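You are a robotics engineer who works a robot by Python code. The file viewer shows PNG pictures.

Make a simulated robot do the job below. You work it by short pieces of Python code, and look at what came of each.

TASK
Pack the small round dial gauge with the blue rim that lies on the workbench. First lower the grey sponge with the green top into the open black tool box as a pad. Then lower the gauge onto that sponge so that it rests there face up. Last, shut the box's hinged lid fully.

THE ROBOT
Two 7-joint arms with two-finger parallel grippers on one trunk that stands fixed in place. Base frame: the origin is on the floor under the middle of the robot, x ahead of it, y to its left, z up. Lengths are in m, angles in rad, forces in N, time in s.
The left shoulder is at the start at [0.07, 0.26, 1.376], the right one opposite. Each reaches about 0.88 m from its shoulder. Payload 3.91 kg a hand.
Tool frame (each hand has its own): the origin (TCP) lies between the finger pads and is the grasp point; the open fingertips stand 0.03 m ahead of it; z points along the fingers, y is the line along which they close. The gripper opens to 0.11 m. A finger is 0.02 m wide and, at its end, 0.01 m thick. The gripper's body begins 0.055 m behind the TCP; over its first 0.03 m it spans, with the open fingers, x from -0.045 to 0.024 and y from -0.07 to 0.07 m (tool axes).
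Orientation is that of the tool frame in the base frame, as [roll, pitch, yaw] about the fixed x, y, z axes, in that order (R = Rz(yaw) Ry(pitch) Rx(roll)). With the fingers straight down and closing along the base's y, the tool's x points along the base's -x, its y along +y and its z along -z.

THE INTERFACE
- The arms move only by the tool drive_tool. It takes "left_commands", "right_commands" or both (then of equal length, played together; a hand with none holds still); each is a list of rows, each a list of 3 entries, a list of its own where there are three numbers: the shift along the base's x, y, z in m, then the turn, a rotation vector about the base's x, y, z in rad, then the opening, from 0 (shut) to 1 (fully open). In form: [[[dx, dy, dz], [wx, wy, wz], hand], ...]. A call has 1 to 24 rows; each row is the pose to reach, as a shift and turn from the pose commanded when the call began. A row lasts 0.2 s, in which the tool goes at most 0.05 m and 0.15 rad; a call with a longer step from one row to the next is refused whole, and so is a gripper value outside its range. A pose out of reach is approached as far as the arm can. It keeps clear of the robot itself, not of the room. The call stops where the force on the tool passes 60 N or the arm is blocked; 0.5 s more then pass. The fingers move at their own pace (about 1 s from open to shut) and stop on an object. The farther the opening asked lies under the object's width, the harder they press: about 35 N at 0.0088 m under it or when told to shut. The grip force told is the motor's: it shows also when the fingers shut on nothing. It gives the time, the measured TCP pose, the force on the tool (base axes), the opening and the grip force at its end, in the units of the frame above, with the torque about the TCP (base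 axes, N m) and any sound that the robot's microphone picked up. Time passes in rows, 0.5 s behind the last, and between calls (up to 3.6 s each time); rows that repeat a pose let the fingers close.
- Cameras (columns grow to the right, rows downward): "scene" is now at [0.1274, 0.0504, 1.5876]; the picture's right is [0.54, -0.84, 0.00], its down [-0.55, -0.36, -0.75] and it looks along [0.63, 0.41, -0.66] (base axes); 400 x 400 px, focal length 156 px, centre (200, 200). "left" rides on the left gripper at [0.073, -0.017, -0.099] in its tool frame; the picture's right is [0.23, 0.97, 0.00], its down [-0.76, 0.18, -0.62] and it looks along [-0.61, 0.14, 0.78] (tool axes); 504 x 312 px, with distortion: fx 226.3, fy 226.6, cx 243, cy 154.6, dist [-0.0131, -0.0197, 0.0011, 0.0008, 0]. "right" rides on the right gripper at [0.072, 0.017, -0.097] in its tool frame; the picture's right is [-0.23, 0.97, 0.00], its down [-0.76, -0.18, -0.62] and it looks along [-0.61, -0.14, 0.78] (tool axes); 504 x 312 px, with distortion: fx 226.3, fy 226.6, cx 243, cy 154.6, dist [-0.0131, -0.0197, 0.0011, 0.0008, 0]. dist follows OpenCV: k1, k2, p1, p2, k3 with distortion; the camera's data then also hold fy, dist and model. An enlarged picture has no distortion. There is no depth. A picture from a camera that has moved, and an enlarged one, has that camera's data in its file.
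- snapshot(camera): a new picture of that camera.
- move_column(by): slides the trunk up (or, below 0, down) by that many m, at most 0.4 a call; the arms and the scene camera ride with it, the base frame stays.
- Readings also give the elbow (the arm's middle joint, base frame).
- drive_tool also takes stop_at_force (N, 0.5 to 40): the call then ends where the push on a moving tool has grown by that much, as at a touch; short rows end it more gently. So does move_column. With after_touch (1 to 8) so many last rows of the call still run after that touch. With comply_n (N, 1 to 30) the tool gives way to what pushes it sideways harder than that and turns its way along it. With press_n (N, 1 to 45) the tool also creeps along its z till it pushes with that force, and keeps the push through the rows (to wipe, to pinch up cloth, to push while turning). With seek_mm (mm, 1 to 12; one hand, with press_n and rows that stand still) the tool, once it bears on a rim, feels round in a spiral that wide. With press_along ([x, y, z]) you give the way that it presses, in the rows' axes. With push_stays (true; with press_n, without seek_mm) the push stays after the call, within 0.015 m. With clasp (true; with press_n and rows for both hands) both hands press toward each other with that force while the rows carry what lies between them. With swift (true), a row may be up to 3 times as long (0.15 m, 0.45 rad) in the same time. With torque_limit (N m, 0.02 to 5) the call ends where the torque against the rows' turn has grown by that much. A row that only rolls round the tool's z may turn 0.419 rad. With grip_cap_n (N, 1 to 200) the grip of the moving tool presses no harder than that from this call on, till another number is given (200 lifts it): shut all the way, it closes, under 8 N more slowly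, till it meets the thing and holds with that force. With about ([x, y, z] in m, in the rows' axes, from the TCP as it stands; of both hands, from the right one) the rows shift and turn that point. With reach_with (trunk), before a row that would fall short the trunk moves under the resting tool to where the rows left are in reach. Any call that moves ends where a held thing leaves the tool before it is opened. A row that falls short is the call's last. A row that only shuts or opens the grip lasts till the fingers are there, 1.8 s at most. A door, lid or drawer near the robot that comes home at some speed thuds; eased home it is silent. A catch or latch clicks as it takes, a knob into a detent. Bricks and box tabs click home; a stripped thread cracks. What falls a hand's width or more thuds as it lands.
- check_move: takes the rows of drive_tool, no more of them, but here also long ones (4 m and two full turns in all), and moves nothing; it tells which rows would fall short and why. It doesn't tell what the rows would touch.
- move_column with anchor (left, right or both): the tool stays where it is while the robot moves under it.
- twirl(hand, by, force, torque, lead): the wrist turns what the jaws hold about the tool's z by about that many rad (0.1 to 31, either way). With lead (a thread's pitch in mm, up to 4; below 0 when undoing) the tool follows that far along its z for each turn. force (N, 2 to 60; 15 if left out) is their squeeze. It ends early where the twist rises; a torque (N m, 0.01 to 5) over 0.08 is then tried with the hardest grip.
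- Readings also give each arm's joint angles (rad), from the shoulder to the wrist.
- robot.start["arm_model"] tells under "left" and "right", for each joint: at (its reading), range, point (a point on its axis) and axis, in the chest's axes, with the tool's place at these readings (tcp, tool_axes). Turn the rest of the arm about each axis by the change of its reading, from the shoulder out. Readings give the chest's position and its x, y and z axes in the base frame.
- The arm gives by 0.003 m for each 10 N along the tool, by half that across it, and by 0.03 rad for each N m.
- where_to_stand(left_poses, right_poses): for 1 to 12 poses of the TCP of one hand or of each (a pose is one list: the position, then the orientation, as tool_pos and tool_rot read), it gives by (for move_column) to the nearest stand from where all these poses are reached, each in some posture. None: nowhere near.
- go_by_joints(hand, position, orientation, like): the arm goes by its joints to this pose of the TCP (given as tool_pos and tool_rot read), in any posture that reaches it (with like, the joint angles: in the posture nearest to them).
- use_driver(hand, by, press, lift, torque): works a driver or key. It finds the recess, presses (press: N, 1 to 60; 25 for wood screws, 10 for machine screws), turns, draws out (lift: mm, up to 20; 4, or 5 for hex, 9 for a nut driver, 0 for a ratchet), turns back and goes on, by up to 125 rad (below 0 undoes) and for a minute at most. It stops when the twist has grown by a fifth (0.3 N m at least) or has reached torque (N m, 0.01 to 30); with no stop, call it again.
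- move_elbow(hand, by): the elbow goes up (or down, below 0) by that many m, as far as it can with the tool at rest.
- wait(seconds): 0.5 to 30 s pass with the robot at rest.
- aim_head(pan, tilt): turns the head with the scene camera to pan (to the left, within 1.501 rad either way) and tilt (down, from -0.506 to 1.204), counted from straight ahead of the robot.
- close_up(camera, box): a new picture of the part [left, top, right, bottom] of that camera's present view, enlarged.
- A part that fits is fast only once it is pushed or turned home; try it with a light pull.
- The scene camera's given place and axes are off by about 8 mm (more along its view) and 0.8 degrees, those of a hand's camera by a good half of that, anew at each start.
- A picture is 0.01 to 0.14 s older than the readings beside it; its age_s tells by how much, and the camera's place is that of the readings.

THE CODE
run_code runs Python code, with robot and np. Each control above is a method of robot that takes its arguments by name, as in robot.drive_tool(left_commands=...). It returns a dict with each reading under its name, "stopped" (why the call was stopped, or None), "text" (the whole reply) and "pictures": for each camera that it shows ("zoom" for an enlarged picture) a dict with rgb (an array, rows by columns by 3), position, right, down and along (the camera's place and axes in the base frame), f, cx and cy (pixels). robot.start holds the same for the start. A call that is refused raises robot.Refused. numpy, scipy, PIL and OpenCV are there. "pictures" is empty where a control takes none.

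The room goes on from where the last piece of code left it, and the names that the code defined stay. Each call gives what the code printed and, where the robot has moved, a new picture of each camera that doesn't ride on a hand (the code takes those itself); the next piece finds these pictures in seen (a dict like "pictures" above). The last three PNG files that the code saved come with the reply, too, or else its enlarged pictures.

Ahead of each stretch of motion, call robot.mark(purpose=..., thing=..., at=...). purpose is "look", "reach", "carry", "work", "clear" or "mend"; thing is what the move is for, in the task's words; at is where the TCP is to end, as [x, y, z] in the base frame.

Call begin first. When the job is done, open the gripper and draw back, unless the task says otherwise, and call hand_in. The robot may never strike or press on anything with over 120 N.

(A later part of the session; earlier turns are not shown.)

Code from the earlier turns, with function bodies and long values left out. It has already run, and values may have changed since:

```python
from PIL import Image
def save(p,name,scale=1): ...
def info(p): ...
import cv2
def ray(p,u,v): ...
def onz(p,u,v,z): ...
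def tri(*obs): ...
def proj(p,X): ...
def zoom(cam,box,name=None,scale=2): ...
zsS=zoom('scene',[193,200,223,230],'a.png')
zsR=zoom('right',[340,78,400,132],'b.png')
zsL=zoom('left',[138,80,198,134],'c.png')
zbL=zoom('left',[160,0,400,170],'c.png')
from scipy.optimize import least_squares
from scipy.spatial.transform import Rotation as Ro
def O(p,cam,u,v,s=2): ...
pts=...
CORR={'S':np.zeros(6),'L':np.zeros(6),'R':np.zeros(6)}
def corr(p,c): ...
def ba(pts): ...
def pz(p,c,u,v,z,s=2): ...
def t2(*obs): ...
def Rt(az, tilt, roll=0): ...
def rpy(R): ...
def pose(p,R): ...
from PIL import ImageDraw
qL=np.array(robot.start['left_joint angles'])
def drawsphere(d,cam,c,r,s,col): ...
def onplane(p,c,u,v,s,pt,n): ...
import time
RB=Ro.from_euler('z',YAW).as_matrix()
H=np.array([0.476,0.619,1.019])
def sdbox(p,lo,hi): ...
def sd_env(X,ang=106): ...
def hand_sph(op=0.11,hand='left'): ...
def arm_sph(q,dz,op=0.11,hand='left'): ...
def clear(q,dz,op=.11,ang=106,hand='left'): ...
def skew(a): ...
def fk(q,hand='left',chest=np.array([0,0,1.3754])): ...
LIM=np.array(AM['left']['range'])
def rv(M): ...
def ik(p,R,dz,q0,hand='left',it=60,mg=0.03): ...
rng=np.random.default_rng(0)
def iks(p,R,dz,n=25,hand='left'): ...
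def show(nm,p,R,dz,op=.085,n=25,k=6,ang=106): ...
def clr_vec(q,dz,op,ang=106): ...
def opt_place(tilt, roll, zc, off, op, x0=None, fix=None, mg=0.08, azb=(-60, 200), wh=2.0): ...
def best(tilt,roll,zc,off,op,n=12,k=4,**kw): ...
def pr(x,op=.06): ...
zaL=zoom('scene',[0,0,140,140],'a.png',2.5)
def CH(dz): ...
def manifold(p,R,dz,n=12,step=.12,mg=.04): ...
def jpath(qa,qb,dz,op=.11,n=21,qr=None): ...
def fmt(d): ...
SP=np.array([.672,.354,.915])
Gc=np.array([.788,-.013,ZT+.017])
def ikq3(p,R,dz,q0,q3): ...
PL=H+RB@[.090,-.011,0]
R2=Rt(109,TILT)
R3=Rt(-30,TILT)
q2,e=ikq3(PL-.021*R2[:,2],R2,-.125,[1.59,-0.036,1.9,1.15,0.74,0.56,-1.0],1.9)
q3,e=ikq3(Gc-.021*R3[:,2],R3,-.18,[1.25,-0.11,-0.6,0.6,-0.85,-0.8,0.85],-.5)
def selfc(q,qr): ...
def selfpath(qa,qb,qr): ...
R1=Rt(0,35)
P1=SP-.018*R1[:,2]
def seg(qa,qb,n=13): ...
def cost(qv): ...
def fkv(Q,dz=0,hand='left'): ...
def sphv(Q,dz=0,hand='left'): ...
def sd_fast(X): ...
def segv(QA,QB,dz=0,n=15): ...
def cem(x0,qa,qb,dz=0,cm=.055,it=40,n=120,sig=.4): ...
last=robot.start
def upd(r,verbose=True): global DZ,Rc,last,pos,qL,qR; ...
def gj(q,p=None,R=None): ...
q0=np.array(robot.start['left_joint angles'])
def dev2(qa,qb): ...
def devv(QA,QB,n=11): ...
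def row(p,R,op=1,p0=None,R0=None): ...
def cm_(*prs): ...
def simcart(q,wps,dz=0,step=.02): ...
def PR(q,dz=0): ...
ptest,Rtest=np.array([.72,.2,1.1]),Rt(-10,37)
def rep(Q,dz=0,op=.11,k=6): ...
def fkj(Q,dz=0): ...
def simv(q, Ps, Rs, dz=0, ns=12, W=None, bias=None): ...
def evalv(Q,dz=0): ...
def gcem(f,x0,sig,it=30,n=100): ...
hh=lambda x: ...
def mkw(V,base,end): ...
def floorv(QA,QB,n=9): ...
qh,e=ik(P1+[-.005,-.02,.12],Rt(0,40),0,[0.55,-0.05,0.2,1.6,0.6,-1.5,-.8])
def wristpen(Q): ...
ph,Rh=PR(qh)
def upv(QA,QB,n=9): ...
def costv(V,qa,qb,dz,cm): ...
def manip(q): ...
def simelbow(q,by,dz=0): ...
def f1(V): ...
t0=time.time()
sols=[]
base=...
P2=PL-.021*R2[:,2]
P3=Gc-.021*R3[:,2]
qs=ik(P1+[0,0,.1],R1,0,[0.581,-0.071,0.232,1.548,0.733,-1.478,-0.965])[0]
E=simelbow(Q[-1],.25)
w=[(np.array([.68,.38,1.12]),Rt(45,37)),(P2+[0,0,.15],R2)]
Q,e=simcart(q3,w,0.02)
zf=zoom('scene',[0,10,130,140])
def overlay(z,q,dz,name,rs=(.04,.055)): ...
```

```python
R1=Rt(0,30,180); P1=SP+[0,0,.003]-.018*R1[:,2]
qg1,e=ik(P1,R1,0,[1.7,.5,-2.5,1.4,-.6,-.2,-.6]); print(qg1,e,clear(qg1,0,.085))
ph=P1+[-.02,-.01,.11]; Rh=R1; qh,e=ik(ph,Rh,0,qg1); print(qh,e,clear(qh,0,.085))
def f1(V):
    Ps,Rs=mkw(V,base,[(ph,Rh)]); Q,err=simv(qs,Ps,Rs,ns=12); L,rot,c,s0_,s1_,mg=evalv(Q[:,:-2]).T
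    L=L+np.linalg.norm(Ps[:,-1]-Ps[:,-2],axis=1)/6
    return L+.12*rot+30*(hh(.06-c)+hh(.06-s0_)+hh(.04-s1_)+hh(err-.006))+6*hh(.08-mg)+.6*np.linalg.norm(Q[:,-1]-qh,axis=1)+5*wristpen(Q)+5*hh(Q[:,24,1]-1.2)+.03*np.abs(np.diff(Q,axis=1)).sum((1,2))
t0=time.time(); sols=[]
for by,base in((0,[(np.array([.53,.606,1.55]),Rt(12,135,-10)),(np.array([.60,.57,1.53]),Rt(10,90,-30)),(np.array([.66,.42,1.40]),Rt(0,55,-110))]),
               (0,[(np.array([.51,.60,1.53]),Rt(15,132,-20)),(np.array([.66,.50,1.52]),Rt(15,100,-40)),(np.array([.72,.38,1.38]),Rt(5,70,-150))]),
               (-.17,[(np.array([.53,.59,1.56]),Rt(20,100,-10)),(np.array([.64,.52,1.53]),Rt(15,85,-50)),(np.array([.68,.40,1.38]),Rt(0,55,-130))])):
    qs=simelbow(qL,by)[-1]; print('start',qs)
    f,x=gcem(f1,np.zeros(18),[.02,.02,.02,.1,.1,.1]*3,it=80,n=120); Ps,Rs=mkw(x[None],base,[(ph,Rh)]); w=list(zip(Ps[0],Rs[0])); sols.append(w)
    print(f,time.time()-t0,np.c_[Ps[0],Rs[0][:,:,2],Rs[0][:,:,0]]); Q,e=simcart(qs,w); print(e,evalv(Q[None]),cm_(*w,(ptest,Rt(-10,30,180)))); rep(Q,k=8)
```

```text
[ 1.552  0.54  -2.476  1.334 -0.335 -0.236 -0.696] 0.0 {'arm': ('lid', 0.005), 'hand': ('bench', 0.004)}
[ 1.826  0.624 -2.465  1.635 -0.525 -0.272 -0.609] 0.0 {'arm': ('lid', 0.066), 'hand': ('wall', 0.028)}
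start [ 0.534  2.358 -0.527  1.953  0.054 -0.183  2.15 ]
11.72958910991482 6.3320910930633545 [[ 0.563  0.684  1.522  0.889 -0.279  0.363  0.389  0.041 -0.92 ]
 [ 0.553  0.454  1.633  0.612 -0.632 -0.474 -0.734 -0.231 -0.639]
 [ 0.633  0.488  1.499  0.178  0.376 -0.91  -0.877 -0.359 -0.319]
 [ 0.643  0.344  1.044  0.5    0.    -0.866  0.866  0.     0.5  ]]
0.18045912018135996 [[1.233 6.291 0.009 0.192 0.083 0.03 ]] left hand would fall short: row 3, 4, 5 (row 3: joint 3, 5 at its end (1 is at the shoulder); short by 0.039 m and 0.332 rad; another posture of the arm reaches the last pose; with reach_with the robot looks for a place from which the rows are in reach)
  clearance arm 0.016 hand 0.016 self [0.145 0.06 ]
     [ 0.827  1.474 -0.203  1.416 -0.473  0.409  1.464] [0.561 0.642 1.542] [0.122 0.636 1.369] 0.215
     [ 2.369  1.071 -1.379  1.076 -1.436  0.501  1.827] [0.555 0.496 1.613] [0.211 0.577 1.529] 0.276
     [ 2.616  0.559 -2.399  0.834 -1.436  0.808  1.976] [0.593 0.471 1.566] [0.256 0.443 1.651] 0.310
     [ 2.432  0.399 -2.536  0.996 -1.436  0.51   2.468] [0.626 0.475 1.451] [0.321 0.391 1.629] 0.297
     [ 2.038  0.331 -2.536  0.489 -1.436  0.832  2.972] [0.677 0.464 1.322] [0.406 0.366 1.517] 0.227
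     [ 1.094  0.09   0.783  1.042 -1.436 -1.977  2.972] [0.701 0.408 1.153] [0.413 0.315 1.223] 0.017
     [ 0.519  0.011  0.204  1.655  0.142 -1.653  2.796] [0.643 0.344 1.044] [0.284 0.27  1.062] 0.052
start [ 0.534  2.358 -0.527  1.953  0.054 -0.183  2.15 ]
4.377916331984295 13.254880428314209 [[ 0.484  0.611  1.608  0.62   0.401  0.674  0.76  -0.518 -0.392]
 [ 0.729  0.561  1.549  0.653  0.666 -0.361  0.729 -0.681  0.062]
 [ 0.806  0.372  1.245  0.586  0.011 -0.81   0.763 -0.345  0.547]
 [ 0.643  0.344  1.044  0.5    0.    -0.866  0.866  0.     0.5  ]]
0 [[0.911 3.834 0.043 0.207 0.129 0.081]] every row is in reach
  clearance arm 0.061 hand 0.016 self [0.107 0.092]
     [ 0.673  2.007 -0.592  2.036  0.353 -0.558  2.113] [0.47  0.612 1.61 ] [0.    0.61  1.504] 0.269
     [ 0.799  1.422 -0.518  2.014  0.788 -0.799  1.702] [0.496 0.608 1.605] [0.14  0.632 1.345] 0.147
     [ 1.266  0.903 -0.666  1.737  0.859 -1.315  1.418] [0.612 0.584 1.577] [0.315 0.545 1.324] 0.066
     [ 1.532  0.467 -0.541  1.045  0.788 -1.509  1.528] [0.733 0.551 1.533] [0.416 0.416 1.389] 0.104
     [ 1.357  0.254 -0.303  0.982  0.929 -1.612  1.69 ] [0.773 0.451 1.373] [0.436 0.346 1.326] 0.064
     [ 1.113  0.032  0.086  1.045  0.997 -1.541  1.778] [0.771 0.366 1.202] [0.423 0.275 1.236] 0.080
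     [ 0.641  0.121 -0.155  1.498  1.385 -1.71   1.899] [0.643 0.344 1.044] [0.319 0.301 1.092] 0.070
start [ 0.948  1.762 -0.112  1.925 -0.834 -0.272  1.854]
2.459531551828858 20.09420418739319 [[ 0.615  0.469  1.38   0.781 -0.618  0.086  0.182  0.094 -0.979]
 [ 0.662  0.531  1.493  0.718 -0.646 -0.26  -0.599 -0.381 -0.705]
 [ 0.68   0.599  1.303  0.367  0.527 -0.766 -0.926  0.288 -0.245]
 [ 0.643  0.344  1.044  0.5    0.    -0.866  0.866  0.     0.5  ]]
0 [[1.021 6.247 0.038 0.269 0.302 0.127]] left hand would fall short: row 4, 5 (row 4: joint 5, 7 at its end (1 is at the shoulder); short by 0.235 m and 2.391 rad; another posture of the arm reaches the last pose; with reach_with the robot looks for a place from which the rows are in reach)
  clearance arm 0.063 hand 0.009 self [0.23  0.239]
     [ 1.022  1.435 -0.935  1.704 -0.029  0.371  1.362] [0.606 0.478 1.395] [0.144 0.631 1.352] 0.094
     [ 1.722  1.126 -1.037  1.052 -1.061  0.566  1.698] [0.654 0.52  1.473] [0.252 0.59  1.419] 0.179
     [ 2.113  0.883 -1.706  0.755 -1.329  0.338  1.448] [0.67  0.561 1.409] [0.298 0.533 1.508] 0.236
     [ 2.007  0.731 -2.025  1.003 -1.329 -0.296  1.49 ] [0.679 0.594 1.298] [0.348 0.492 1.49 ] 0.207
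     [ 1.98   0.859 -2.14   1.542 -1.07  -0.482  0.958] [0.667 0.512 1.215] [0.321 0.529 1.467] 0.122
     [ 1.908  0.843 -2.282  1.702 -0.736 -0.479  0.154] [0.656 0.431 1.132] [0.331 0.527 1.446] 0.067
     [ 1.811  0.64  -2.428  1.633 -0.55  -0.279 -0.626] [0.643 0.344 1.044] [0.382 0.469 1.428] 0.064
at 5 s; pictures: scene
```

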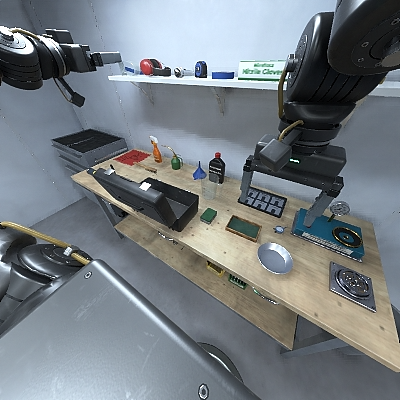

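```python
FR=[.058,.052,.046,.043,.043,.046,.052,.058]
def arm_sph(q,dz,op=0.11,hand='left'):
    p,R,ps,ax=fk(q,hand,CH(dz)); A=[]
    for a,b,r,n in((ps[2],ps[3],[.06]*8,8),(ps[3],ps[4],FR,8),(ps[4],ps[5],[.055]*3,3),(ps[5],ps[6],[.052,.047],2)):
        for t,rr in zip(np.linspace(0,1,n),r): A.append(np.r_[a+(b-a)*t,rr])
    S=hand_sph(op,hand); S[:,:3]=S[:,:3]@R.T+p
    return np.array(A),S
for tilt in(15,20,25):
    R1=Rt(90,tilt,180); P1=SP+[0,0,.003]-.016*R1[:,2]
    for dz in(0,-.05):
        q,e=ikq3(P1,R1,dz,[1.5,.2,-2.5,.8,-1.,.2,.6],-2.5); print(tilt,dz,q,e,clear(q,dz,.11))
    R=Rt(92.7,tilt,180)
    for bx,by in((.11,-.08),(.12,-.07)):
        c=H+RB@[bx,by,0]; c[2]=.924
        q,e=ikq3(c-.016*R[:,2],R,.045,[1.5,.5,-2.5,.8,-1.,.2,.6],-2.5); print('     place',bx,by,q,e,clear(q,.045,.11),clr_vec(q,.045,.11)[1].min())
for az in(75,85,93):
    R=Rt(az,30,180)
    for bx,by in((.11,-.08),(.11,-.07),(.12,-.07),(.11,-.06)):
        c=H+RB@[bx,by,0]; c[2]=.951
        q,e=ikq3(c-.021*R[:,2],R,.045,[1.5,.5,-2.5,.8,-1.,.2,.6],-2.5); a,s=clr_vec(q,.045,.06); print('  gauge place',az,bx,by,q,e,a[:-1].min().round(3),s.min().round(3))
```

```text
15 0 [ 1.362  0.077 -2.536  0.406 -1.015  0.526  0.622] 0.0022941958974679088 {'arm': ('wall', 0.075), 'hand': ('bench', 0.003)}
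15 -0.05 [ 1.523  0.15  -2.5    0.667 -1.044  0.454  0.688] 0.0 {'arm': ('lid', 0.074), 'hand': ('bench', 0.003)}
     place 0.11 -0.08 [ 1.386  0.513 -2.5    0.752 -0.804  0.314  0.572] 0.0 {'arm': ('lid', 0.027), 'hand': ('bench', 0.009)} 0.0210553857848141
     place 0.12 -0.07 [ 1.338  0.477 -2.5    0.599 -0.814  0.396  0.511] 0.0 {'arm': ('lid', 0.017), 'hand': ('bench', 0.009)} 0.011040680123810277
20 0 [ 1.343  0.036 -2.536  0.37  -1.082  0.468  0.609] 0.01641450315851087 {'arm': ('wall', 0.087), 'hand': ('bench', 0.004)}
20 -0.05 [ 1.486  0.093 -2.5    0.58  -1.126  0.412  0.649] 0.0 {'arm': ('wall', 0.085), 'hand': ('bench', 0.003)}
     place 0.11 -0.08 [ 1.378  0.48  -2.5    0.754 -0.858  0.236  0.592] 0.0 {'arm': ('lid', 0.025), 'hand': ('bench', 0.009)} 0.021035668391444426
     place 0.12 -0.07 [ 1.332  0.447 -2.5    0.606 -0.864  0.311  0.529] 0.0 {'arm': ('lid', 0.015), 'hand': ('bench', 0.009)} 0.0109579584263164
25 0 [ 1.37   0.036 -2.536  0.482 -1.104  0.365  0.682] 0.01673406320345882 {'arm': ('wall', 0.097), 'hand': ('bench', 0.004)}
25 -0.05 [ 1.415  0.014 -2.506  0.394 -1.223  0.388  0.553] 0.0 {'arm': ('wall', 0.095), 'hand': ('bench', 0.002)}
     place 0.11 -0.08 [ 1.361  0.442 -2.5    0.739 -0.913  0.167  0.611] 0.0 {'arm': ('wall', 0.018), 'hand': ('bench', 0.008)} 0.01648119291322246
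     place 0.12 -0.07 [ 1.316  0.411 -2.5    0.589 -0.916  0.239  0.541] 0.0 {'arm': ('lid', 0.013), 'hand': ('bench', 0.008)} 0.01097117257169168
  gauge place 75 0.11 -0.08 [ 1.501  0.554 -2.5    1.113 -0.878 -0.152  0.466] 0.0 0.041 0.009
  gauge place 75 0.11 -0.07 [ 1.498  0.568 -2.5    1.097 -0.867 -0.146  0.442] 0.0 0.04 0.018
  gauge place 75 0.12 -0.07 [ 1.484  0.545 -2.5    1.037 -0.864 -0.112  0.422] 0.0 0.043 0.018
  gauge place 75 0.11 -0.06 [ 1.493  0.582 -2.5    1.08  -0.856 -0.139  0.418] 0.0 0.036 0.021
  gauge place 85 0.11 -0.08 [ 1.469  0.491 -2.5    0.981 -0.953 -0.035  0.59 ] 0.0 0.046 0.014
  gauge place 85 0.11 -0.07 [ 1.464  0.504 -2.5    0.964 -0.943 -0.03   0.567] 0.0 0.044 0.023
  gauge place 85 0.12 -0.07 [ 1.446  0.479 -2.5    0.89  -0.943  0.008  0.539] 0.0 0.044 0.023
  gauge place 85 0.11 -0.06 [ 1.459  0.517 -2.5    0.944 -0.934 -0.023  0.543] 0.0 0.042 0.032
  gauge place 93 0.11 -0.08 [ 1.432  0.439 -2.5    0.845 -1.012  0.072  0.66 ] 0.0 0.046 0.019
  gauge place 93 0.11 -0.07 [ 1.426  0.45  -2.5    0.824 -1.003  0.079  0.637] 0.0 0.043 0.028
  gauge place 93 0.12 -0.07 [ 1.399  0.419 -2.5    0.728 -1.007  0.123  0.596] 0.0 0.04 0.023
  gauge place 93 0.11 -0.06 [ 1.419  0.461 -2.5    0.801 -0.995  0.086  0.612] 0.0 0.041 0.033
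at 5 s; pictures: none, as the robot has not moved
```

```python
R1=Rt(90,15,180); P1=SP+[0,0,.003]-.016*R1[:,2]
ph=P1+[0,0,.075]; Rh=R1; qh,e=ikq3(ph,Rh,0,[1.523,0.15,-2.5,0.667,-1.044,0.454,0.688],-2.45); print(ph,qh,e,clear(qh,0,.11))
def f1(V):
    Ps,Rs=mkw(V,base,[(ph,Rh)]); Q,err=simv(qs,Ps,Rs,ns=12); L,rot,c,s0_,s1_,mg=evalv(Q[:,:-3]).T
    L=L+np.linalg.norm(Ps[:,-1]-Ps[:,-2],axis=1)/4
    return L+.12*rot+30*(hh(.07-c)+hh(.06-s0_)+hh(.04-s1_)+hh(err-.006))+6*hh(.1-mg)+.8*np.linalg.norm(Q[:,-1]-qh,axis=1)+5*hh(Q[:,24,1]-1.2)+3*hh(Q[:,12,1]-1.5)+.03*np.abs(np.diff(Q,axis=1)).sum((1,2))
t0=time.time(); sols=[]
for by,base in((0,[(np.array([.55,.58,1.50]),Rt(5,125,0)),(np.array([.62,.55,1.50]),Rt(-10,80,10)),(np.array([.66,.42,1.30]),Rt(0,25,60))]),
               (0,[(np.array([.56,.60,1.50]),Rt(0,115,10)),(np.array([.64,.52,1.50]),Rt(-10,75,20)),(np.array([.66,.40,1.25]),Rt(10,20,70))]),
               (-.17,[(np.array([.55,.57,1.52]),Rt(0,97,10)),(np.array([.63,.52,1.48]),Rt(-10,70,20)),(np.array([.66,.42,1.28]),Rt(0,25,60))])):
    qs=simelbow(qL,by)[-1]; print('start',qs)
    f,x=gcem(f1,np.zeros(18),[.02,.02,.02,.1,.1,.1]*3,it=80,n=120); Ps,Rs=mkw(x[None],base,[(ph,Rh)]); w=list(zip(Ps[0],Rs[0])); sols.append(w)
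    print(f,time.time()-t0,np.c_[Ps[0],Rs[0][:,:,2],Rs[0][:,:,0]]); Q,e=simcart(qs,w); print(e,evalv(Q[None]),cm_(*w)); rep(Q,k=9)
```

```text
[0.672 0.35  1.008] [ 1.576  0.176 -2.45   0.726 -1.098  0.42   0.67 ] 0.0 {'arm': ('lid', 0.112), 'hand': ('wall', 0.056)}
start [ 0.534  2.358 -0.527  1.953  0.054 -0.183  2.15 ]
1.4450414648610581 6.428498268127441 [[ 0.57   0.544  1.44   0.786 -0.539  0.303  0.253 -0.167 -0.953]
 [ 0.633  0.524  1.385  0.597 -0.783  0.176  0.177 -0.085 -0.98 ]
 [ 0.673  0.449  1.224  0.432 -0.821 -0.374 -0.123  0.357 -0.926]
 [ 0.672  0.35   1.008  0.     0.259 -0.966  0.     0.966  0.259]]
0 [[0.722 3.252 0.07  0.197 0.233 0.126]] every row is in reach
  clearance arm 0.070 hand 0.047 self [0.137 0.176]
     [ 0.554  2.029 -0.619  1.9    0.309 -0.002  1.907] [0.506 0.584 1.538] [0.012 0.607 1.518] 0.243
     [ 0.469  1.58  -0.487  1.658  0.341  0.439  1.714] [0.562 0.549 1.453] [0.099 0.638 1.378] 0.107
     [ 1.096  1.196 -0.811  1.137 -0.339  1.018  1.227] [0.633 0.524 1.385] [0.221 0.604 1.322] 0.073
     [ 1.437  1.087 -1.393  1.016 -0.6    1.022  0.943] [0.661 0.471 1.272] [0.272 0.581 1.354] 0.078
     [ 1.628  0.922 -1.795  0.962 -0.753  0.905  0.769] [0.672 0.433 1.19 ] [0.323 0.543 1.383] 0.097
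     [ 1.713  0.758 -2.021  1.003 -0.876  0.67   0.686] [0.672 0.405 1.129] [0.363 0.5   1.404] 0.112
     [ 1.701  0.519 -2.201  0.97  -0.985  0.464  0.68 ] [0.672 0.378 1.069] [0.41  0.426 1.402] 0.117
     [ 1.573  0.177 -2.44   0.72  -1.106  0.414  0.661] [0.672 0.35  1.008] [0.446 0.307 1.353] 0.111
start [ 0.534  2.358 -0.527  1.953  0.054 -0.183  2.15 ]
1.4793994158316626 12.831706762313843 [[ 0.564  0.611  1.463  0.796 -0.416  0.44   0.49   0.017 -0.871]
 [ 0.64   0.519  1.292  0.522 -0.831 -0.193  0.125  0.298 -0.946]
 [ 0.664  0.39   1.093  0.096 -0.544 -0.833 -0.059  0.833 -0.55 ]
 [ 0.672  0.35   1.008  0.     0.259 -0.966  0.     0.966  0.259]]
0 [[0.724 3.277 0.07  0.196 0.233 0.111]] every row is in reach
  clearance arm 0.066 hand 0.048 self [0.134 0.175]
     [ 0.579  1.918 -0.69   1.803  0.45   0.035  1.72 ] [0.514 0.613 1.531] [0.03  0.622 1.481] 0.209
     [ 0.6    1.482 -0.609  1.442  0.462  0.579  1.504] [0.569 0.605 1.451] [0.12  0.635 1.348] 0.071
     [ 0.99   1.341 -0.838  1.261 -0.196  0.907  1.104] [0.607 0.558 1.365] [0.172 0.623 1.333] 0.067
     [ 1.539  1.122 -1.521  0.949 -0.658  1.115  0.697] [0.641 0.51  1.279] [0.262 0.587 1.371] 0.091
     [ 1.658  0.943 -1.866  0.952 -0.78   0.981  0.573] [0.653 0.45  1.186] [0.316 0.549 1.388] 0.098
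     [ 1.642  0.648 -2.123  0.83  -0.86   0.894  0.543] [0.664 0.39  1.093] [0.388 0.467 1.382] 0.089
     [ 1.666  0.488 -2.239  0.895 -0.958  0.584  0.605] [0.668 0.371 1.054] [0.416 0.416 1.389] 0.105
     [ 1.577  0.176 -2.454  0.728 -1.095  0.423  0.674] [0.672 0.35  1.008] [0.446 0.307 1.354] 0.112
start [ 0.948  1.762 -0.112  1.925 -0.834 -0.272  1.854]
1.3633437987845451 19.196526288986206 [[ 0.63   0.473  1.309  0.543 -0.821 -0.177 -0.175  0.095 -0.98 ]
 [ 0.635  0.47   1.298  0.397 -0.887 -0.237 -0.19   0.173 -0.966]
 [ 0.643  0.449  1.274  0.299 -0.86  -0.414 -0.232  0.355 -0.906]
 [ 0.672  0.35   1.008  0.     0.259 -0.966  0.     0.966  0.259]]
0 [[0.706 3.03  0.071 0.197 0.233 0.134]] every row is in reach
  clearance arm 0.091 hand 0.049 self [0.122 0.168]
     [ 1.13   1.737 -0.61   1.897 -0.511  0.035  1.735] [0.509 0.572 1.52 ] [0.04  0.636 1.418] 0.253
     [ 1.05   1.536 -0.749  1.688 -0.429  0.428  1.534] [0.569 0.523 1.414] [0.111 0.637 1.378] 0.153
     [ 1.19   1.237 -0.909  1.3   -0.724  0.79   1.174] [0.621 0.48  1.324] [0.214 0.609 1.339] 0.093
     [ 1.698  0.968 -1.685  0.858 -0.996  1.175  0.769] [0.641 0.454 1.28 ] [0.308 0.554 1.403] 0.135
     [ 1.78   0.846 -1.945  0.888 -1.01   1.033  0.674] [0.649 0.429 1.221] [0.339 0.524 1.421] 0.143
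     [ 1.776  0.692 -2.088  0.955 -1.032  0.745  0.637] [0.657 0.402 1.147] [0.375 0.48  1.424] 0.136
     [ 1.724  0.502 -2.21   0.946 -1.056  0.523  0.653] [0.664 0.378 1.083] [0.412 0.42  1.41 ] 0.126
     [ 1.571  0.178 -2.432  0.716 -1.112  0.409  0.655] [0.672 0.35  1.008] [0.446 0.307 1.352] 0.111
at 5 s; pictures: scene
```

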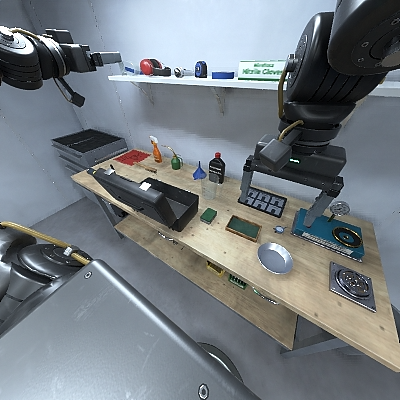

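```python
w=sols[0]
Wt=np.exp(rng.normal(size=(40,7))*.25); Q,err=simv(qL,np.tile([a for a,b in w],(40,1,1)),np.tile([b for a,b in w],(40,1,1,1)),ns=15,W=Wt)
print('robust first leg',np.sort(evalv(Q[:,:16])[:,2])[:4],'all',np.sort(evalv(Q[:,:-4])[:,2])[:8])
pc,Rk=pos.copy(),Rc.copy()
def plan_rows(wps,vl=.045,vr=.135,ease=True):
    pts_=[(pc,Rk)]+[(np.array(p,float),R) for p,R in wps]; S=[0]; Wv=[]
    for (a,A),(b,B) in zip(pts_[:-1],pts_[1:]):
        wv=Ro.from_matrix(B@A.T).as_rotvec(); Wv.append(wv); S.append(S[-1]+max(np.linalg.norm(b-a)/vl,np.linalg.norm(wv)/vr,1e-6))
    n=int(np.ceil(S[-1]))+(1 if ease else 0); st=np.ones(n)
    if ease and n>2: st[0]=st[-1]=.5
    out=[]
    for s in np.cumsum(st)/st.sum()*S[-1]:
        i=min(np.searchsorted(S,s-1e-9)-1,len(Wv)-1); i=max(i,0); t=(s-S[i])/(S[i+1]-S[i])
        out.append((pts_[i][0]+(pts_[i+1][0]-pts_[i][0])*t,Ro.from_rotvec(Wv[i]*t).as_matrix()@pts_[i][1]))
    return out
def run_rows(PRs,op,**kw):
    global pc,Rk
    ops=list(op) if np.ndim(op) else [op]*len(PRs)
    for i in range(0,len(PRs),24):
        part=PRs[i:i+24]
        r=robot.drive_tool(left_commands=[row(p,R,o,pc,Rk) for (p,R),o in zip(part,ops[i:i+24])],**kw); upd(r)
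        extra={k:v for k,v in r.items() if k not in robot.start}
        if extra: print('  ',extra)
        pc,Rk=part[-1][0].copy(),part[-1][1].copy()
        if r['stopped'] or np.linalg.norm(pos-pc)>.006:
            print('  OFF by',pos-pc); pc,Rk=pos.copy(),Rc.copy(); return r
    return r
def drive(wps,op,vl=.045,vr=.135,ease=True,**kw): return run_rows(plan_rows(wps,vl,vr,ease),op,**kw)
print('predict',simcart(qL,w[:1])[0][-1])
robot.mark(purpose='reach',thing='grey sponge with the green top',at=[float(x) for x in P1])
r=drive(w[:1],1)
Q,e=simcart(qL,w[1:],DZ); print(e,cm_(*w[1:])); rep(Q,DZ,k=8)
```

```text
robust first leg [0.09 0.09 0.09 0.09] all [0.063 0.065 0.065 0.067 0.068 0.068 0.068 0.069]
predict [ 0.493  1.498 -0.461  1.61   0.284  0.521  1.673]
t 7.1 stopped None pos [0.5709, 0.547, 1.4419] z [ 0.786 -0.537  0.307] y [0.562 0.827 0.007] 
  q [ 0.494  1.489 -0.447  1.602  0.267  0.525  1.663] dz 0.0015 F [0.3, 0.1, -0.6] T [-0.04, -0.01, 0.0] w 0.11 0.0
   {"left joints allow a turn about the tool's z of": [4.712, -1.92]}
0 every row is in reach
  clearance arm 0.070 hand 0.047 self [0.136 0.176]
     [ 0.977  1.235 -0.696  1.235 -0.264  0.934  1.299] [0.623 0.528 1.394] [0.202 0.611 1.317] 0.070
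     [ 1.351  1.136 -1.236  1.057 -0.536  1.029  1.011] [0.653 0.486 1.304] [0.254 0.591 1.347] 0.076
     [ 1.55   0.973 -1.652  0.943 -0.69   0.988  0.835] [0.673 0.445 1.216] [0.308 0.555 1.37 ] 0.085
     [ 1.674  0.859 -1.903  0.981 -0.809  0.807  0.719] [0.672 0.421 1.164] [0.339 0.527 1.395] 0.106
     [ 1.715  0.698 -2.071  1.004 -0.906  0.602  0.677] [0.672 0.397 1.112] [0.376 0.482 1.407] 0.114
     [ 1.687  0.477 -2.226  0.95  -1.     0.442  0.679] [0.672 0.374 1.06 ] [0.417 0.412 1.399] 0.114
     [ 1.569  0.176 -2.439  0.715 -1.105  0.414  0.66 ] [0.672 0.35  1.008] [0.446 0.306 1.353] 0.112
at 7 s; pictures: scene
```

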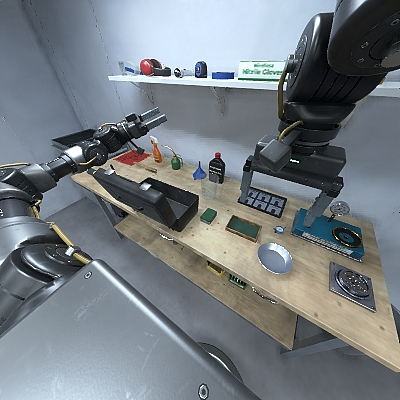

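```python
rows=plan_rows(w[1:],.047,.142); print(len(rows))
r=run_rows(rows,1)
L2=robot.snapshot(camera='left')['pictures']['left']; save(L2,'a.png',2); print(info(L2))
```

```text
19
t 11.7 stopped None pos [0.6739, 0.3509, 1.0071] z [ 0.002  0.257 -0.966] y [ 1.    -0.006  0.001] 
  q [ 1.536  0.185 -2.314  0.644 -1.192  0.332  0.555] dz 0.0000 F [0.7, 0.4, 0.7] T [0.02, 0.01, 0.0] w 0.11 0.1
   {"left joints allow a turn about the tool's z of": [3.665, -3.142]}
{'position': array([0.656, 0.395, 1.123]), 'right': array([0.975, 0.215, 0.061]), 'down': array([ 0.172, -0.897,  0.406]), 'along': array([ 0.142, -0.386, -0.912]), 'f': 226.3, 'cx': 243.0, 'cy': 154.6, 'fy': 226.6, 'dist': array([-0.013, -0.02 ,  0.001,  0.001,  0.   ]), 'model': 'radial', 'age_s': 0.043}
at 12 s; pictures: scene, a.png
```

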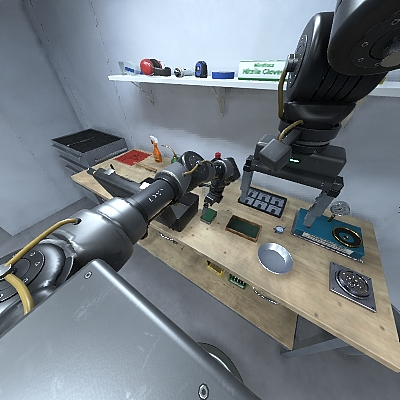

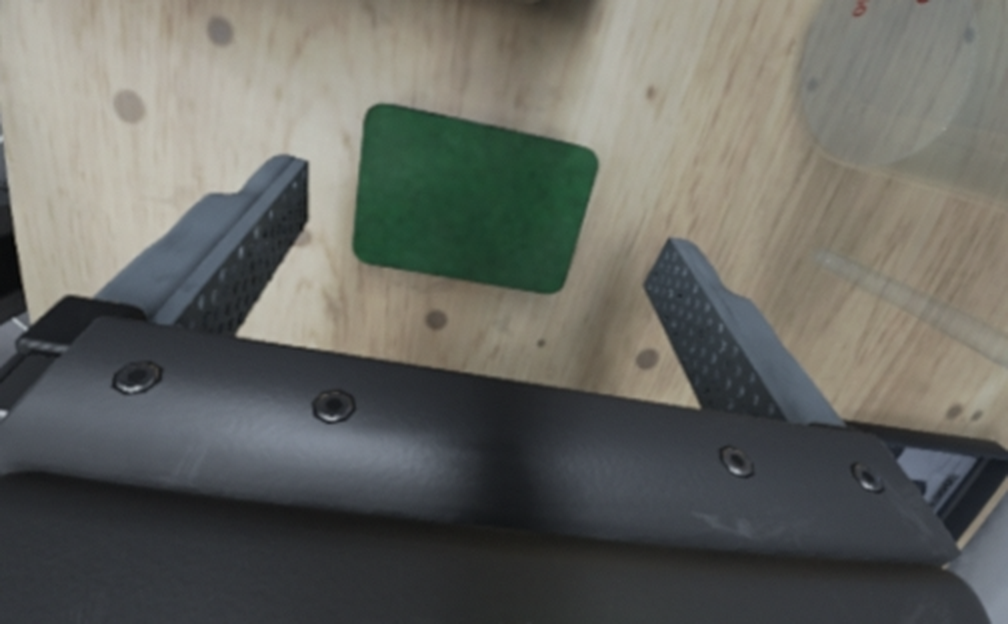

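```python
np.set_printoptions(precision=4,suppress=True,linewidth=160)
pts['T_b'].append(O(L2,'L',220,31)); pts['T_c'].append(O(L2,'L',129,106)); pts['T_k2'].append(O(L2,'L',651,93))
pts['T_f']=[O(zsS,'S',677,616),O(L2,'L',436,320)]; pts['T_g']=[O(zbL,'L',14,498),O(L2,'L',647,358)]
known=[(O(L2,'L',307.5,191),pos+Rc@[0,-.055,.03]),(O(L2,'L',657,263),pos+Rc@[0,.055,.03])]
for (p,c,u,v),X in known: print(proj(p,X)*2,proj(corr(p,c),X)*2,u*2,v*2)
def ba(pts,show=()):
    names=list(pts)
    X0=np.array([tri(*[(p,u,v) for p,c,u,v in pts[n]])[0] for n in names])
    def res(x):
        C={'S':x[0:6],'L':x[6:12],'R':x[12:18]}; zt=x[18]; X=x[19:].reshape(-1,3); r=[]; cache={}
        def cc(p,c):
            if id(p) not in cache: cache[id(p)]=corr(p,C[c])
            return cache[id(p)]
        for n,Xi in zip(names,X):
            for p,c,u,v in pts[n]:
                o,d=ray(cc(p,c),u,v); w=Xi-o; w/=np.linalg.norm(w); r+=list((w-d)/(0.004 if 'dist' in p else 0.0012))
            if n.startswith('T_'): r.append((Xi[2]-zt)/0.0005)
        for (p,c,u,v),Xi in known:
            o,d=ray(cc(p,c),u,v); w=Xi-o; w/=np.linalg.norm(w); r+=list((w-d)/0.008)
        for c,sp,sr in (('S',.005,.008),('L',.003,.005),('R',.003,.005)):
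            r+=list(C[c][:3]/(sp*np.array([1,1,1.6])))+list(C[c][3:]/sr)
        return np.array(r)
    s=least_squares(res,np.r_[np.zeros(18),0.9,X0.ravel()],loss='soft_l1'); x=s.x
    CORR.update({'S':x[0:6],'L':x[6:12],'R':x[12:18]})
    print('cost',s.cost,'table',x[18]); print({k:v.round(4) for k,v in CORR.items()})
    out=dict(zip(names,x[19:].reshape(-1,3)))
    for n in show: print(n,out[n].round(4),tri(*[(corr(p,c),u,v) for p,c,u,v in pts[n]])[1])
    return out
P=ba(pts,['g','stem','T_b','T_c','T_k2','T_f','T_g','k1a','k2b','l1','l4','m3','floorFL'])
for (p,c,u,v),X in known: print(proj(corr(p,c),X)*2,u*2,v*2)
print(t2(O(zsR,'R',680,145),O(zsL,'L',634,184),O(L2,'L',367,101)),t2(O(zsR,'R',632,492),O(zsL,'L',617,537),O(L2,'L',602,150)),t2(O(zsS,'S',648,300),O(zsL,'L',347,492),O(L2,'L',561,296)))
def greenrect(p,c,z):
    im=p['rgb'].astype(int); m=((im[...,1]>im[...,0]+15)&(im[...,1]>im[...,2]+8)).astype(np.uint8)
    cs=cv2.findContours(m,cv2.RETR_EXTERNAL,cv2.CHAIN_APPROX_NONE)[0]; cn=max(cs,key=cv2.contourArea)[:,0]; cc=corr(p,c)
    X=np.array([onz(cc,u+.5,v+.5,z)[:2] for u,v in cn]); return cv2.minAreaRect((X*1000).astype(np.float32))
for z in(.927,.931): print(z,greenrect(L2,'L',z),greenrect(zsL,'L',z))
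```

```text
[[317.5073 202.8183]] [[311.5395 193.5641]] 307.5 191.0
[[644.1497 269.9265]] [[657.2527 265.4842]] 657.0 263.0
cost 9.983473754794478 table 0.8959495201941032
{'S': array([-0.0014,  0.0049, -0.003 ,  0.0018, -0.0096,  0.0047]), 'L': array([-0.001 ,  0.0018,  0.0089,  0.0038,  0.0039,  0.0015]), 'R': array([ 0.002 , -0.0002, -0.006 ,  0.0022, -0.0037, -0.0031])}
g [ 0.7894 -0.0138  0.9173] [0.0002, 0.0003, 0.0001]
stem [ 0.8373 -0.0448  0.907 ] [0.0003, 0.0003, 0.0001]
T_b [0.5566 0.3989 0.8959] [0.0002, 0.0005, 0.0002, 0.0004]
T_c [0.5183 0.3625 0.8959] [0.0003, 0.0004, 0.0001]
T_k2 [0.7416 0.4161 0.896 ] [0.0002, 0.0002, 0.0003]
T_f [0.6665 0.2868 0.896 ] [0.0, 0.0]
T_g [0.7892 0.2852 0.896 ] [0.0003, 0.0003]
k1a [0.6935 0.4959 1.0176] [0.0008, 0.0006, 0.0006]
k2b [0.6812 0.7648 1.0184] [0.0005, 0.0007, 0.0003]
l1 [0.4055 0.4865 1.2178] [0.0003, 0.0003]
l4 [0.4367 0.4882 1.226 ] [0.0002, 0.0002]
m3 [0.4251 0.7539 1.2262] [0.0, 0.0]
floorFL [0.6627 0.817  0.9028] [0.0006, 0.0006]
[[307.7018 191.4833]] 307.5 191.0
[[654.7168 263.6436]] 657.0 263.0
(array([0.6236, 0.3863, 0.9247]), [0.0006, 0.0008, 0.0007]) (array([0.7175, 0.388 , 0.9266]), [0.0007, 0.0006, 0.0003]) (array([0.7179, 0.324 , 0.9284]), [0.0001, 0.0003, 0.0002])
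0.927 ((671.1845703125, 354.73614501953125), (93.88909912109375, 63.92999267578125), 0.793477475643158) ((669.9293823242188, 355.3954772949219), (95.8121337890625, 64.42555236816406), 0.6473199725151062)
0.931 ((670.8714599609375, 355.4718322753906), (91.89270782470703, 62.57065200805664), 0.7933093309402466) ((667.605712890625, 356.3728942871094), (95.12288665771484, 63.96205520629883), 0.6473154425621033)
at 12 s; pictures: none, as the robot has not moved
```

```python
ZT=0.896; H=np.array([0.4755,0.6205,1.018])
def column(by,**kw):
    global pc
    z0=DZ; r=robot.move_column(by=float(by),**kw); upd(r); 
    if not kw.get('anchor'): pc=pc+[0,0,DZ-z0]
    return r
r=column(-.045)
R1=Rt(90.8,15,180); P1=np.array([.6708,.3547,ZT+.02])-.017*R1[:,2]
print(pc,pos,P1)
r=drive([(P1,R1)],1,vl=.015)
L3=robot.snapshot(camera='left')['pictures']['left']; save(L3,'a.png',2)
print(greenrect(L3,'L',.926))
c=proj(robot.snapshot(camera='scene')['pictures']['scene'],P1)[0]; zz=zoom('scene',[c[0]-20,c[1]-20,c[0]+20,c[1]+20],'b.png')
```

```text
t 12.9 stopped None pos [0.6719, 0.349, 0.9625] z [ 0.0036  0.2571 -0.9664] y [ 1.     -0.0045  0.0025] 
  q [ 1.536  0.187 -2.311  0.646 -1.192  0.328  0.555] dz -0.0442 F [0.9, 0.5, 0.2] T [0.01, -0.04, 0.02] w 0.11 0.0
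[0.672  0.3499 0.9643] [0.6719 0.349  0.9625] [0.6709 0.3503 0.9324]
t 14.0 stopped None pos [0.6721, 0.3506, 0.9316] z [ 0.0012  0.2581 -0.9661] y [1.     0.0045 0.0025] 
  q [ 1.456  0.14  -2.358  0.52  -1.148  0.38   0.541] dz -0.0442 F [1.1, 0.1, 0.8] T [-0.01, 0.06, -0.02] w 0.1099 0.0
   {"left joints allow a turn about the tool's z of": [3.665, -2.618]}
((670.3619384765625, 355.8668212890625), (95.0699462890625, 64.40492248535156), 0.8691418766975403)
at 14 s; pictures: scene, a.png, b.png
```

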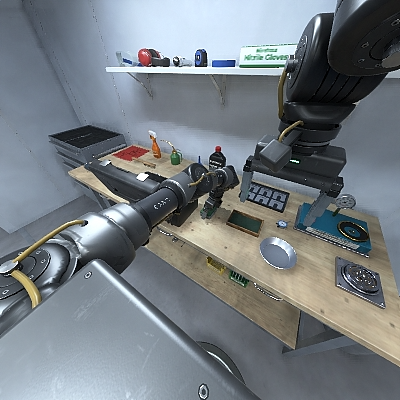

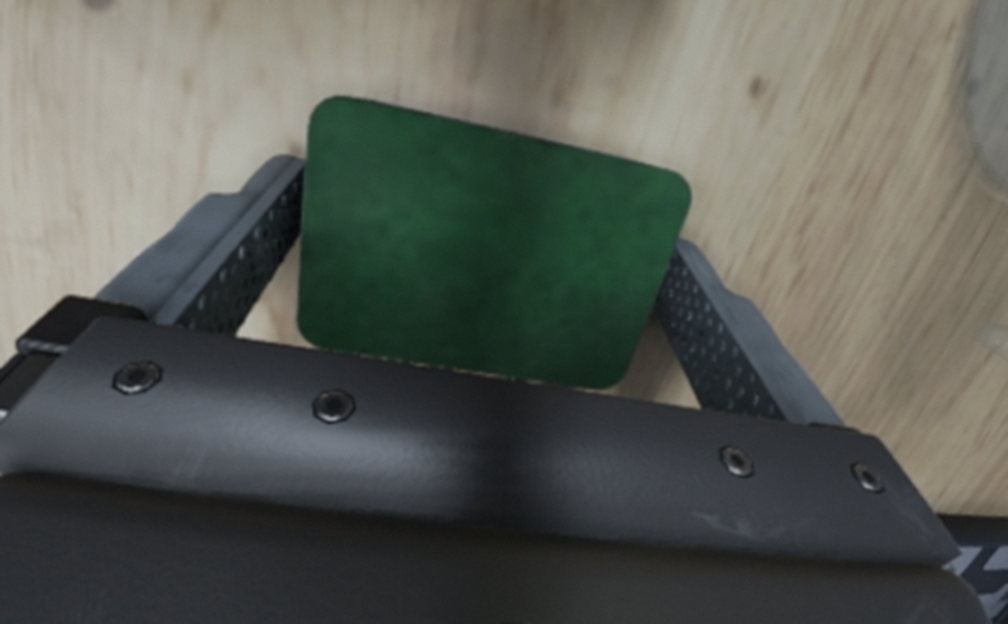

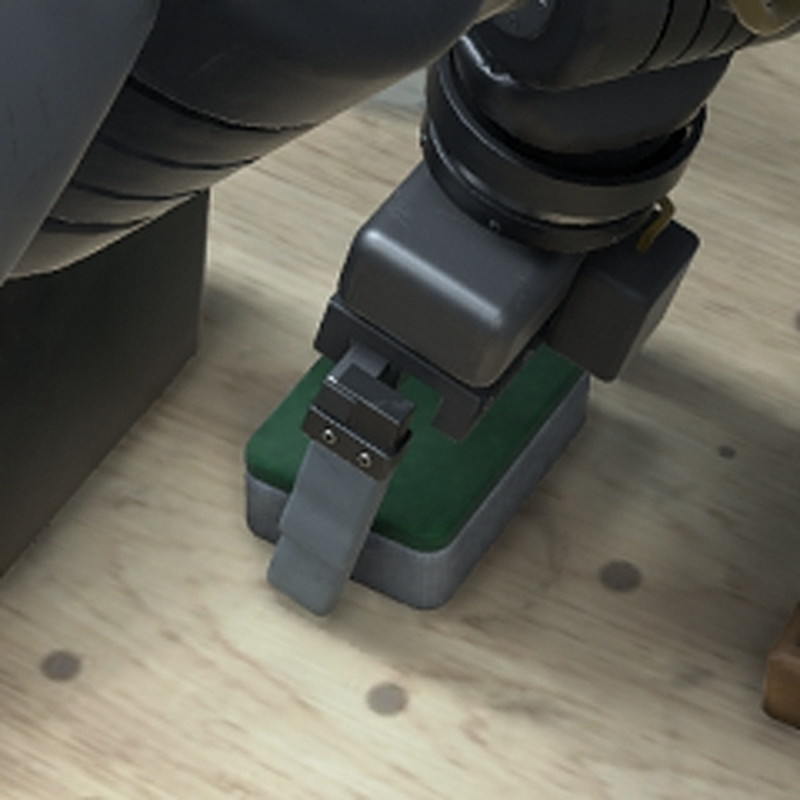

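```python
r=run_rows([(pc,Rk)],0,grip_cap_n=12)
Pgrasp1=pos.copy(); Rgrasp1=Rc.copy()
PLc=H+RB@[.102,-.072,0]; PLc[2]=.901+.02
R2s=Rt(91,15,180); P2s=PLc-.017*R2s[:,2]
robot.mark(purpose='carry',thing='grey sponge with the green top',at=[float(x) for x in P2s])
print(last['trunk travel left (down, up)'])
r=column(.094)
L4=robot.snapshot(camera='left')['pictures']['left']; save(L4,'a.png',2)
w=[(pc+[-.004,0.002,.055],R1),(np.array([.64,.42,1.095]),R2s),(P2s+[.006,-.015,.15],R2s),(P2s+[0,0,.11],R2s),(P2s,R2s)]
Q,e=simcart(qL,w,DZ); print(e,cm_(*w)); rep(Q,DZ,.1,k=10)
```

```text
t 18.2 stopped None pos [0.672, 0.3506, 0.9315] z [-0.0047  0.2551 -0.9669] y [ 0.9999  0.0126 -0.0015] 
  q [ 1.45   0.131 -2.367  0.501 -1.15   0.396  0.543] dz -0.0443 F [0.8, 0.4, 2.3] T [0.0, -0.12, 0.0] w 0.0727 6.3
   {'left_mean force': [-0.2, 0.01, 3.0], 'right_mean force': [0.02, -0.04, 0.08], "left joints allow a turn about the tool's z of": [3.665, -2.618]}
[-0.841, 0.099]
t 19.9 stopped None pos [0.6727, 0.3507, 1.0233] z [ 0.0014  0.2581 -0.9661] y [0.9999 0.011  0.0044] 
  q [ 1.454  0.136 -2.363  0.518 -1.145  0.382  0.553] dz 0.0487 F [0.8, -0.2, 0.4] T [-0.03, 0.0, 0.01] w 0.0641 7.2
0 every row is in reach
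  clearance arm 0.015 hand 0.027 self [0.1162 0.1578]
     [ 1.549   0.2071 -2.2784  0.6843 -1.215   0.2987  0.5732] [0.6688 0.3514 1.0614] [0.4446 0.3145 1.396 ] 0.143
     [ 1.6273  0.3397 -2.2337  0.8719 -1.2413  0.2266  0.5886] [0.6534 0.3861 1.0877] [0.4353 0.3628 1.4259] 0.152
     [ 1.6589  0.4332 -2.2303  0.9618 -1.2359  0.193   0.5763] [0.64  0.42  1.095] [0.424  0.3964 1.4365] 0.154
     [ 1.6781  0.5576 -2.2413  1.0549 -1.2061  0.1487  0.5434] [0.6172 0.4689 1.0918] [0.404  0.4394 1.441 ] 0.137
     [ 1.6889  0.6323 -2.256   1.092  -1.1846  0.1297  0.5069] [0.602  0.5014 1.0896] [0.3894 0.4641 1.4425] 0.115
     [ 1.6704  0.7034 -2.2781  1.0937 -1.1352  0.1151  0.4526] [0.5849 0.539  1.0741] [0.3742 0.4866 1.4345] 0.096
     [ 1.6125  0.7038 -2.2857  1.0496 -1.0816  0.1148  0.435 ] [0.5809 0.549  1.0474] [0.3741 0.4869 1.4167] 0.087
     [ 1.481   0.6516 -2.2904  0.9253 -0.9864  0.1343  0.4261] [0.5809 0.549  0.9924] [0.3819 0.4708 1.3757] 0.050
     [ 1.3355  0.5698 -2.3045  0.731  -0.8943  0.1984  0.406 ] [0.5809 0.549  0.9374] [0.387  0.4446 1.3269] 0.015
at 20 s; pictures: scene, a.png
```

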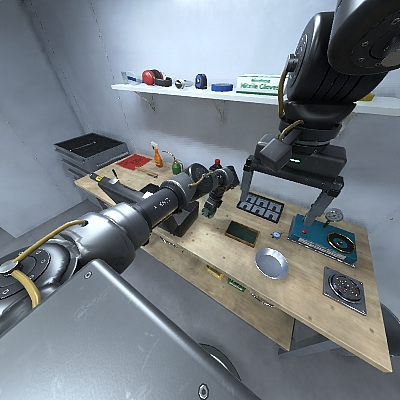

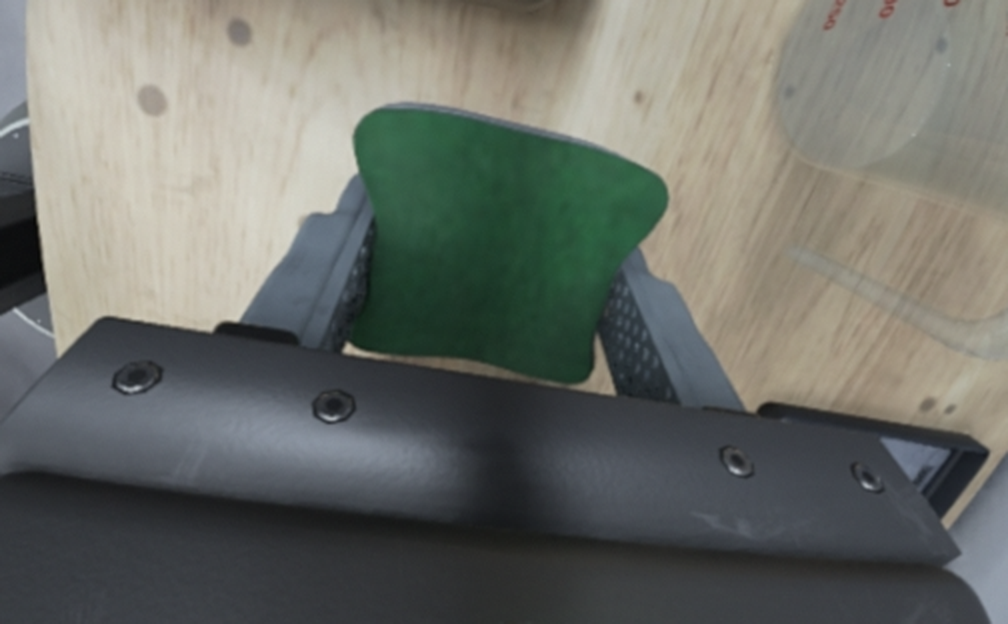

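```python
w=[(pc+[-.004,0.002,.05],R1),(np.array([.645,.41,1.092]),R2s),(P2s+[.006,-.02,.15],R2s),(P2s+[0,0,.115],R2s)]
r=drive(w,0.66,vl=.035)
L5=robot.snapshot(camera='left')['pictures']['left']; save(L5,'a.png',2)
E=simelbow(qL,.03,DZ); print(E[-1],fk(E[-1],'left',CH(DZ))[2][3]-fk(qL,'left',CH(DZ))[2][3])
Q,e=simcart(E[-1],[(P2s,R2s)],DZ); rep(Q,DZ,.1,k=4)
zz=zoom('right',[370,20,504,150],'b.png')
```

```text
t 23.0 stopped None pos [0.5839, 0.5489, 1.0529] z [ 0.0014  0.2581 -0.9661] y [0.9999 0.011  0.0044] 
  q [ 1.588  0.719 -2.192  1.023 -1.138  0.072  0.38 ] dz 0.0485 F [0.2, 1.0, 0.2] T [0.02, 0.0, 0.03] w 0.0738 5.5
   {"left joints allow a turn about the tool's z of": [3.491, -2.793]}
[ 1.6919  0.6554 -2.5052  1.0946 -0.9488  0.2235  0.539 ] [ 0.0104 -0.0143  0.0257]
  clearance arm 0.021 hand 0.027 self [0.218  0.2215]
     [ 1.5965  0.6294 -2.5     1.0213 -0.8911  0.225   0.5455] [0.5824 0.5497 1.0139] [0.3873 0.4676 1.4075] 0.069
     [ 1.4953  0.5936 -2.4969  0.9235 -0.8345  0.2422  0.5479] [0.5816 0.5493 0.9757] [0.3912 0.456  1.375 ] 0.044
     [ 1.3855  0.545  -2.4986  0.7918 -0.7788  0.2819  0.5472] [0.5809 0.549  0.9374] [0.3929 0.4401 1.3383] 0.021
at 23 s; pictures: scene, a.png, b.png
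```

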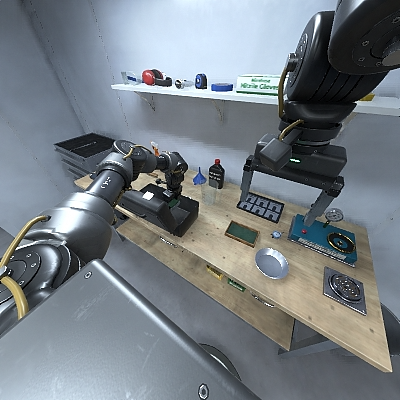

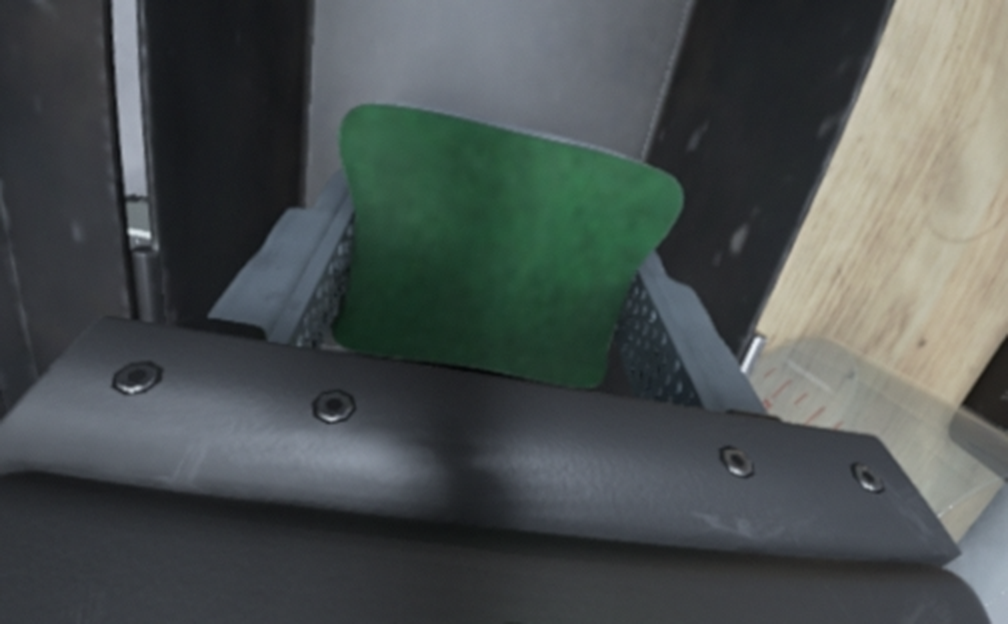

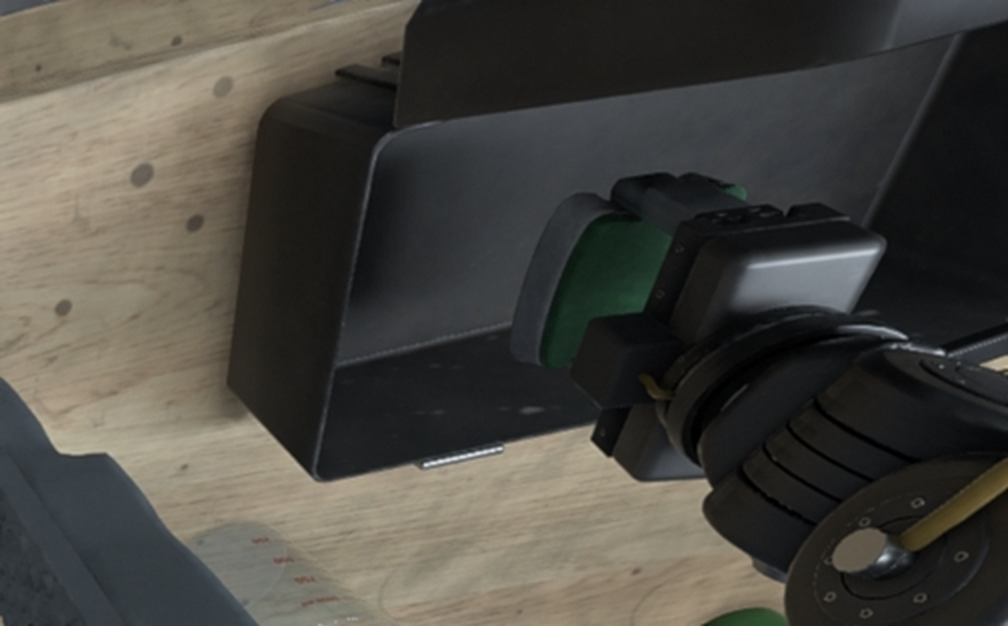

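```python
print(pz(L5,'L',150,100,1.018),pz(L5,'L',160,280,1.018),pz(L5,'L',850,100,1.018),pz(L5,'L',770,290,1.018))
print('floor edges',pz(L5,'L',312,40,.901),pz(L5,'L',305,170,.901),pz(L5,'L',685,20,.901),pz(L5,'L',650,150,.901))
for by in(-.072,-.082):
  for bx in(.095,.105):
    o=[]
    for az in(40,55,70,80,91,105):
        R=Rt(az,15,180); c=H+RB@[bx,by,0]; c[2]=.921
        q,e=ikq3(c-.017*R[:,2],R,DZ,qL,-2.36); a,s=clr_vec(q,DZ,.11); o.append('%d: %.3f/%.3f/%.3f'%(az,a[:-1].min(),a[-1],s.min()))
    print(by,bx,*o)
```

```text
[0.4848 0.574  1.018 ] [0.4862 0.5205 1.018 ] [0.682  0.6218 1.018 ] [0.686  0.5595 1.018 ]
floor edges [0.493  0.6053 0.901 ] [0.4953 0.5428 0.901 ] [0.6709 0.6588 0.901 ] [0.6762 0.5955 0.901 ]
-0.072 0.095 40: -0.010/0.028/-0.001 55: -0.003/0.035/0.001 70: 0.004/0.042/0.008 80: 0.011/0.048/0.013 91: 0.015/0.050/0.015 105: 0.018/0.050/0.021
-0.072 0.105 40: -0.005/0.037/0.009 55: -0.000/0.043/0.011 70: 0.008/0.050/0.018 80: 0.013/0.050/0.023 91: 0.018/0.050/0.025 105: 0.008/0.050/0.023
-0.082 0.095 40: -0.009/0.028/-0.001 55: -0.001/0.035/0.001 70: 0.006/0.042/0.008 80: 0.014/0.042/0.013 91: 0.019/0.041/0.015 105: 0.021/0.042/0.021
-0.082 0.105 40: -0.004/0.037/0.009 55: 0.001/0.043/0.011 70: 0.011/0.044/0.018 80: 0.017/0.042/0.023 91: 0.022/0.041/0.025 105: 0.013/0.042/0.023
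at 23 s; pictures: none, as the robot has not moved
```

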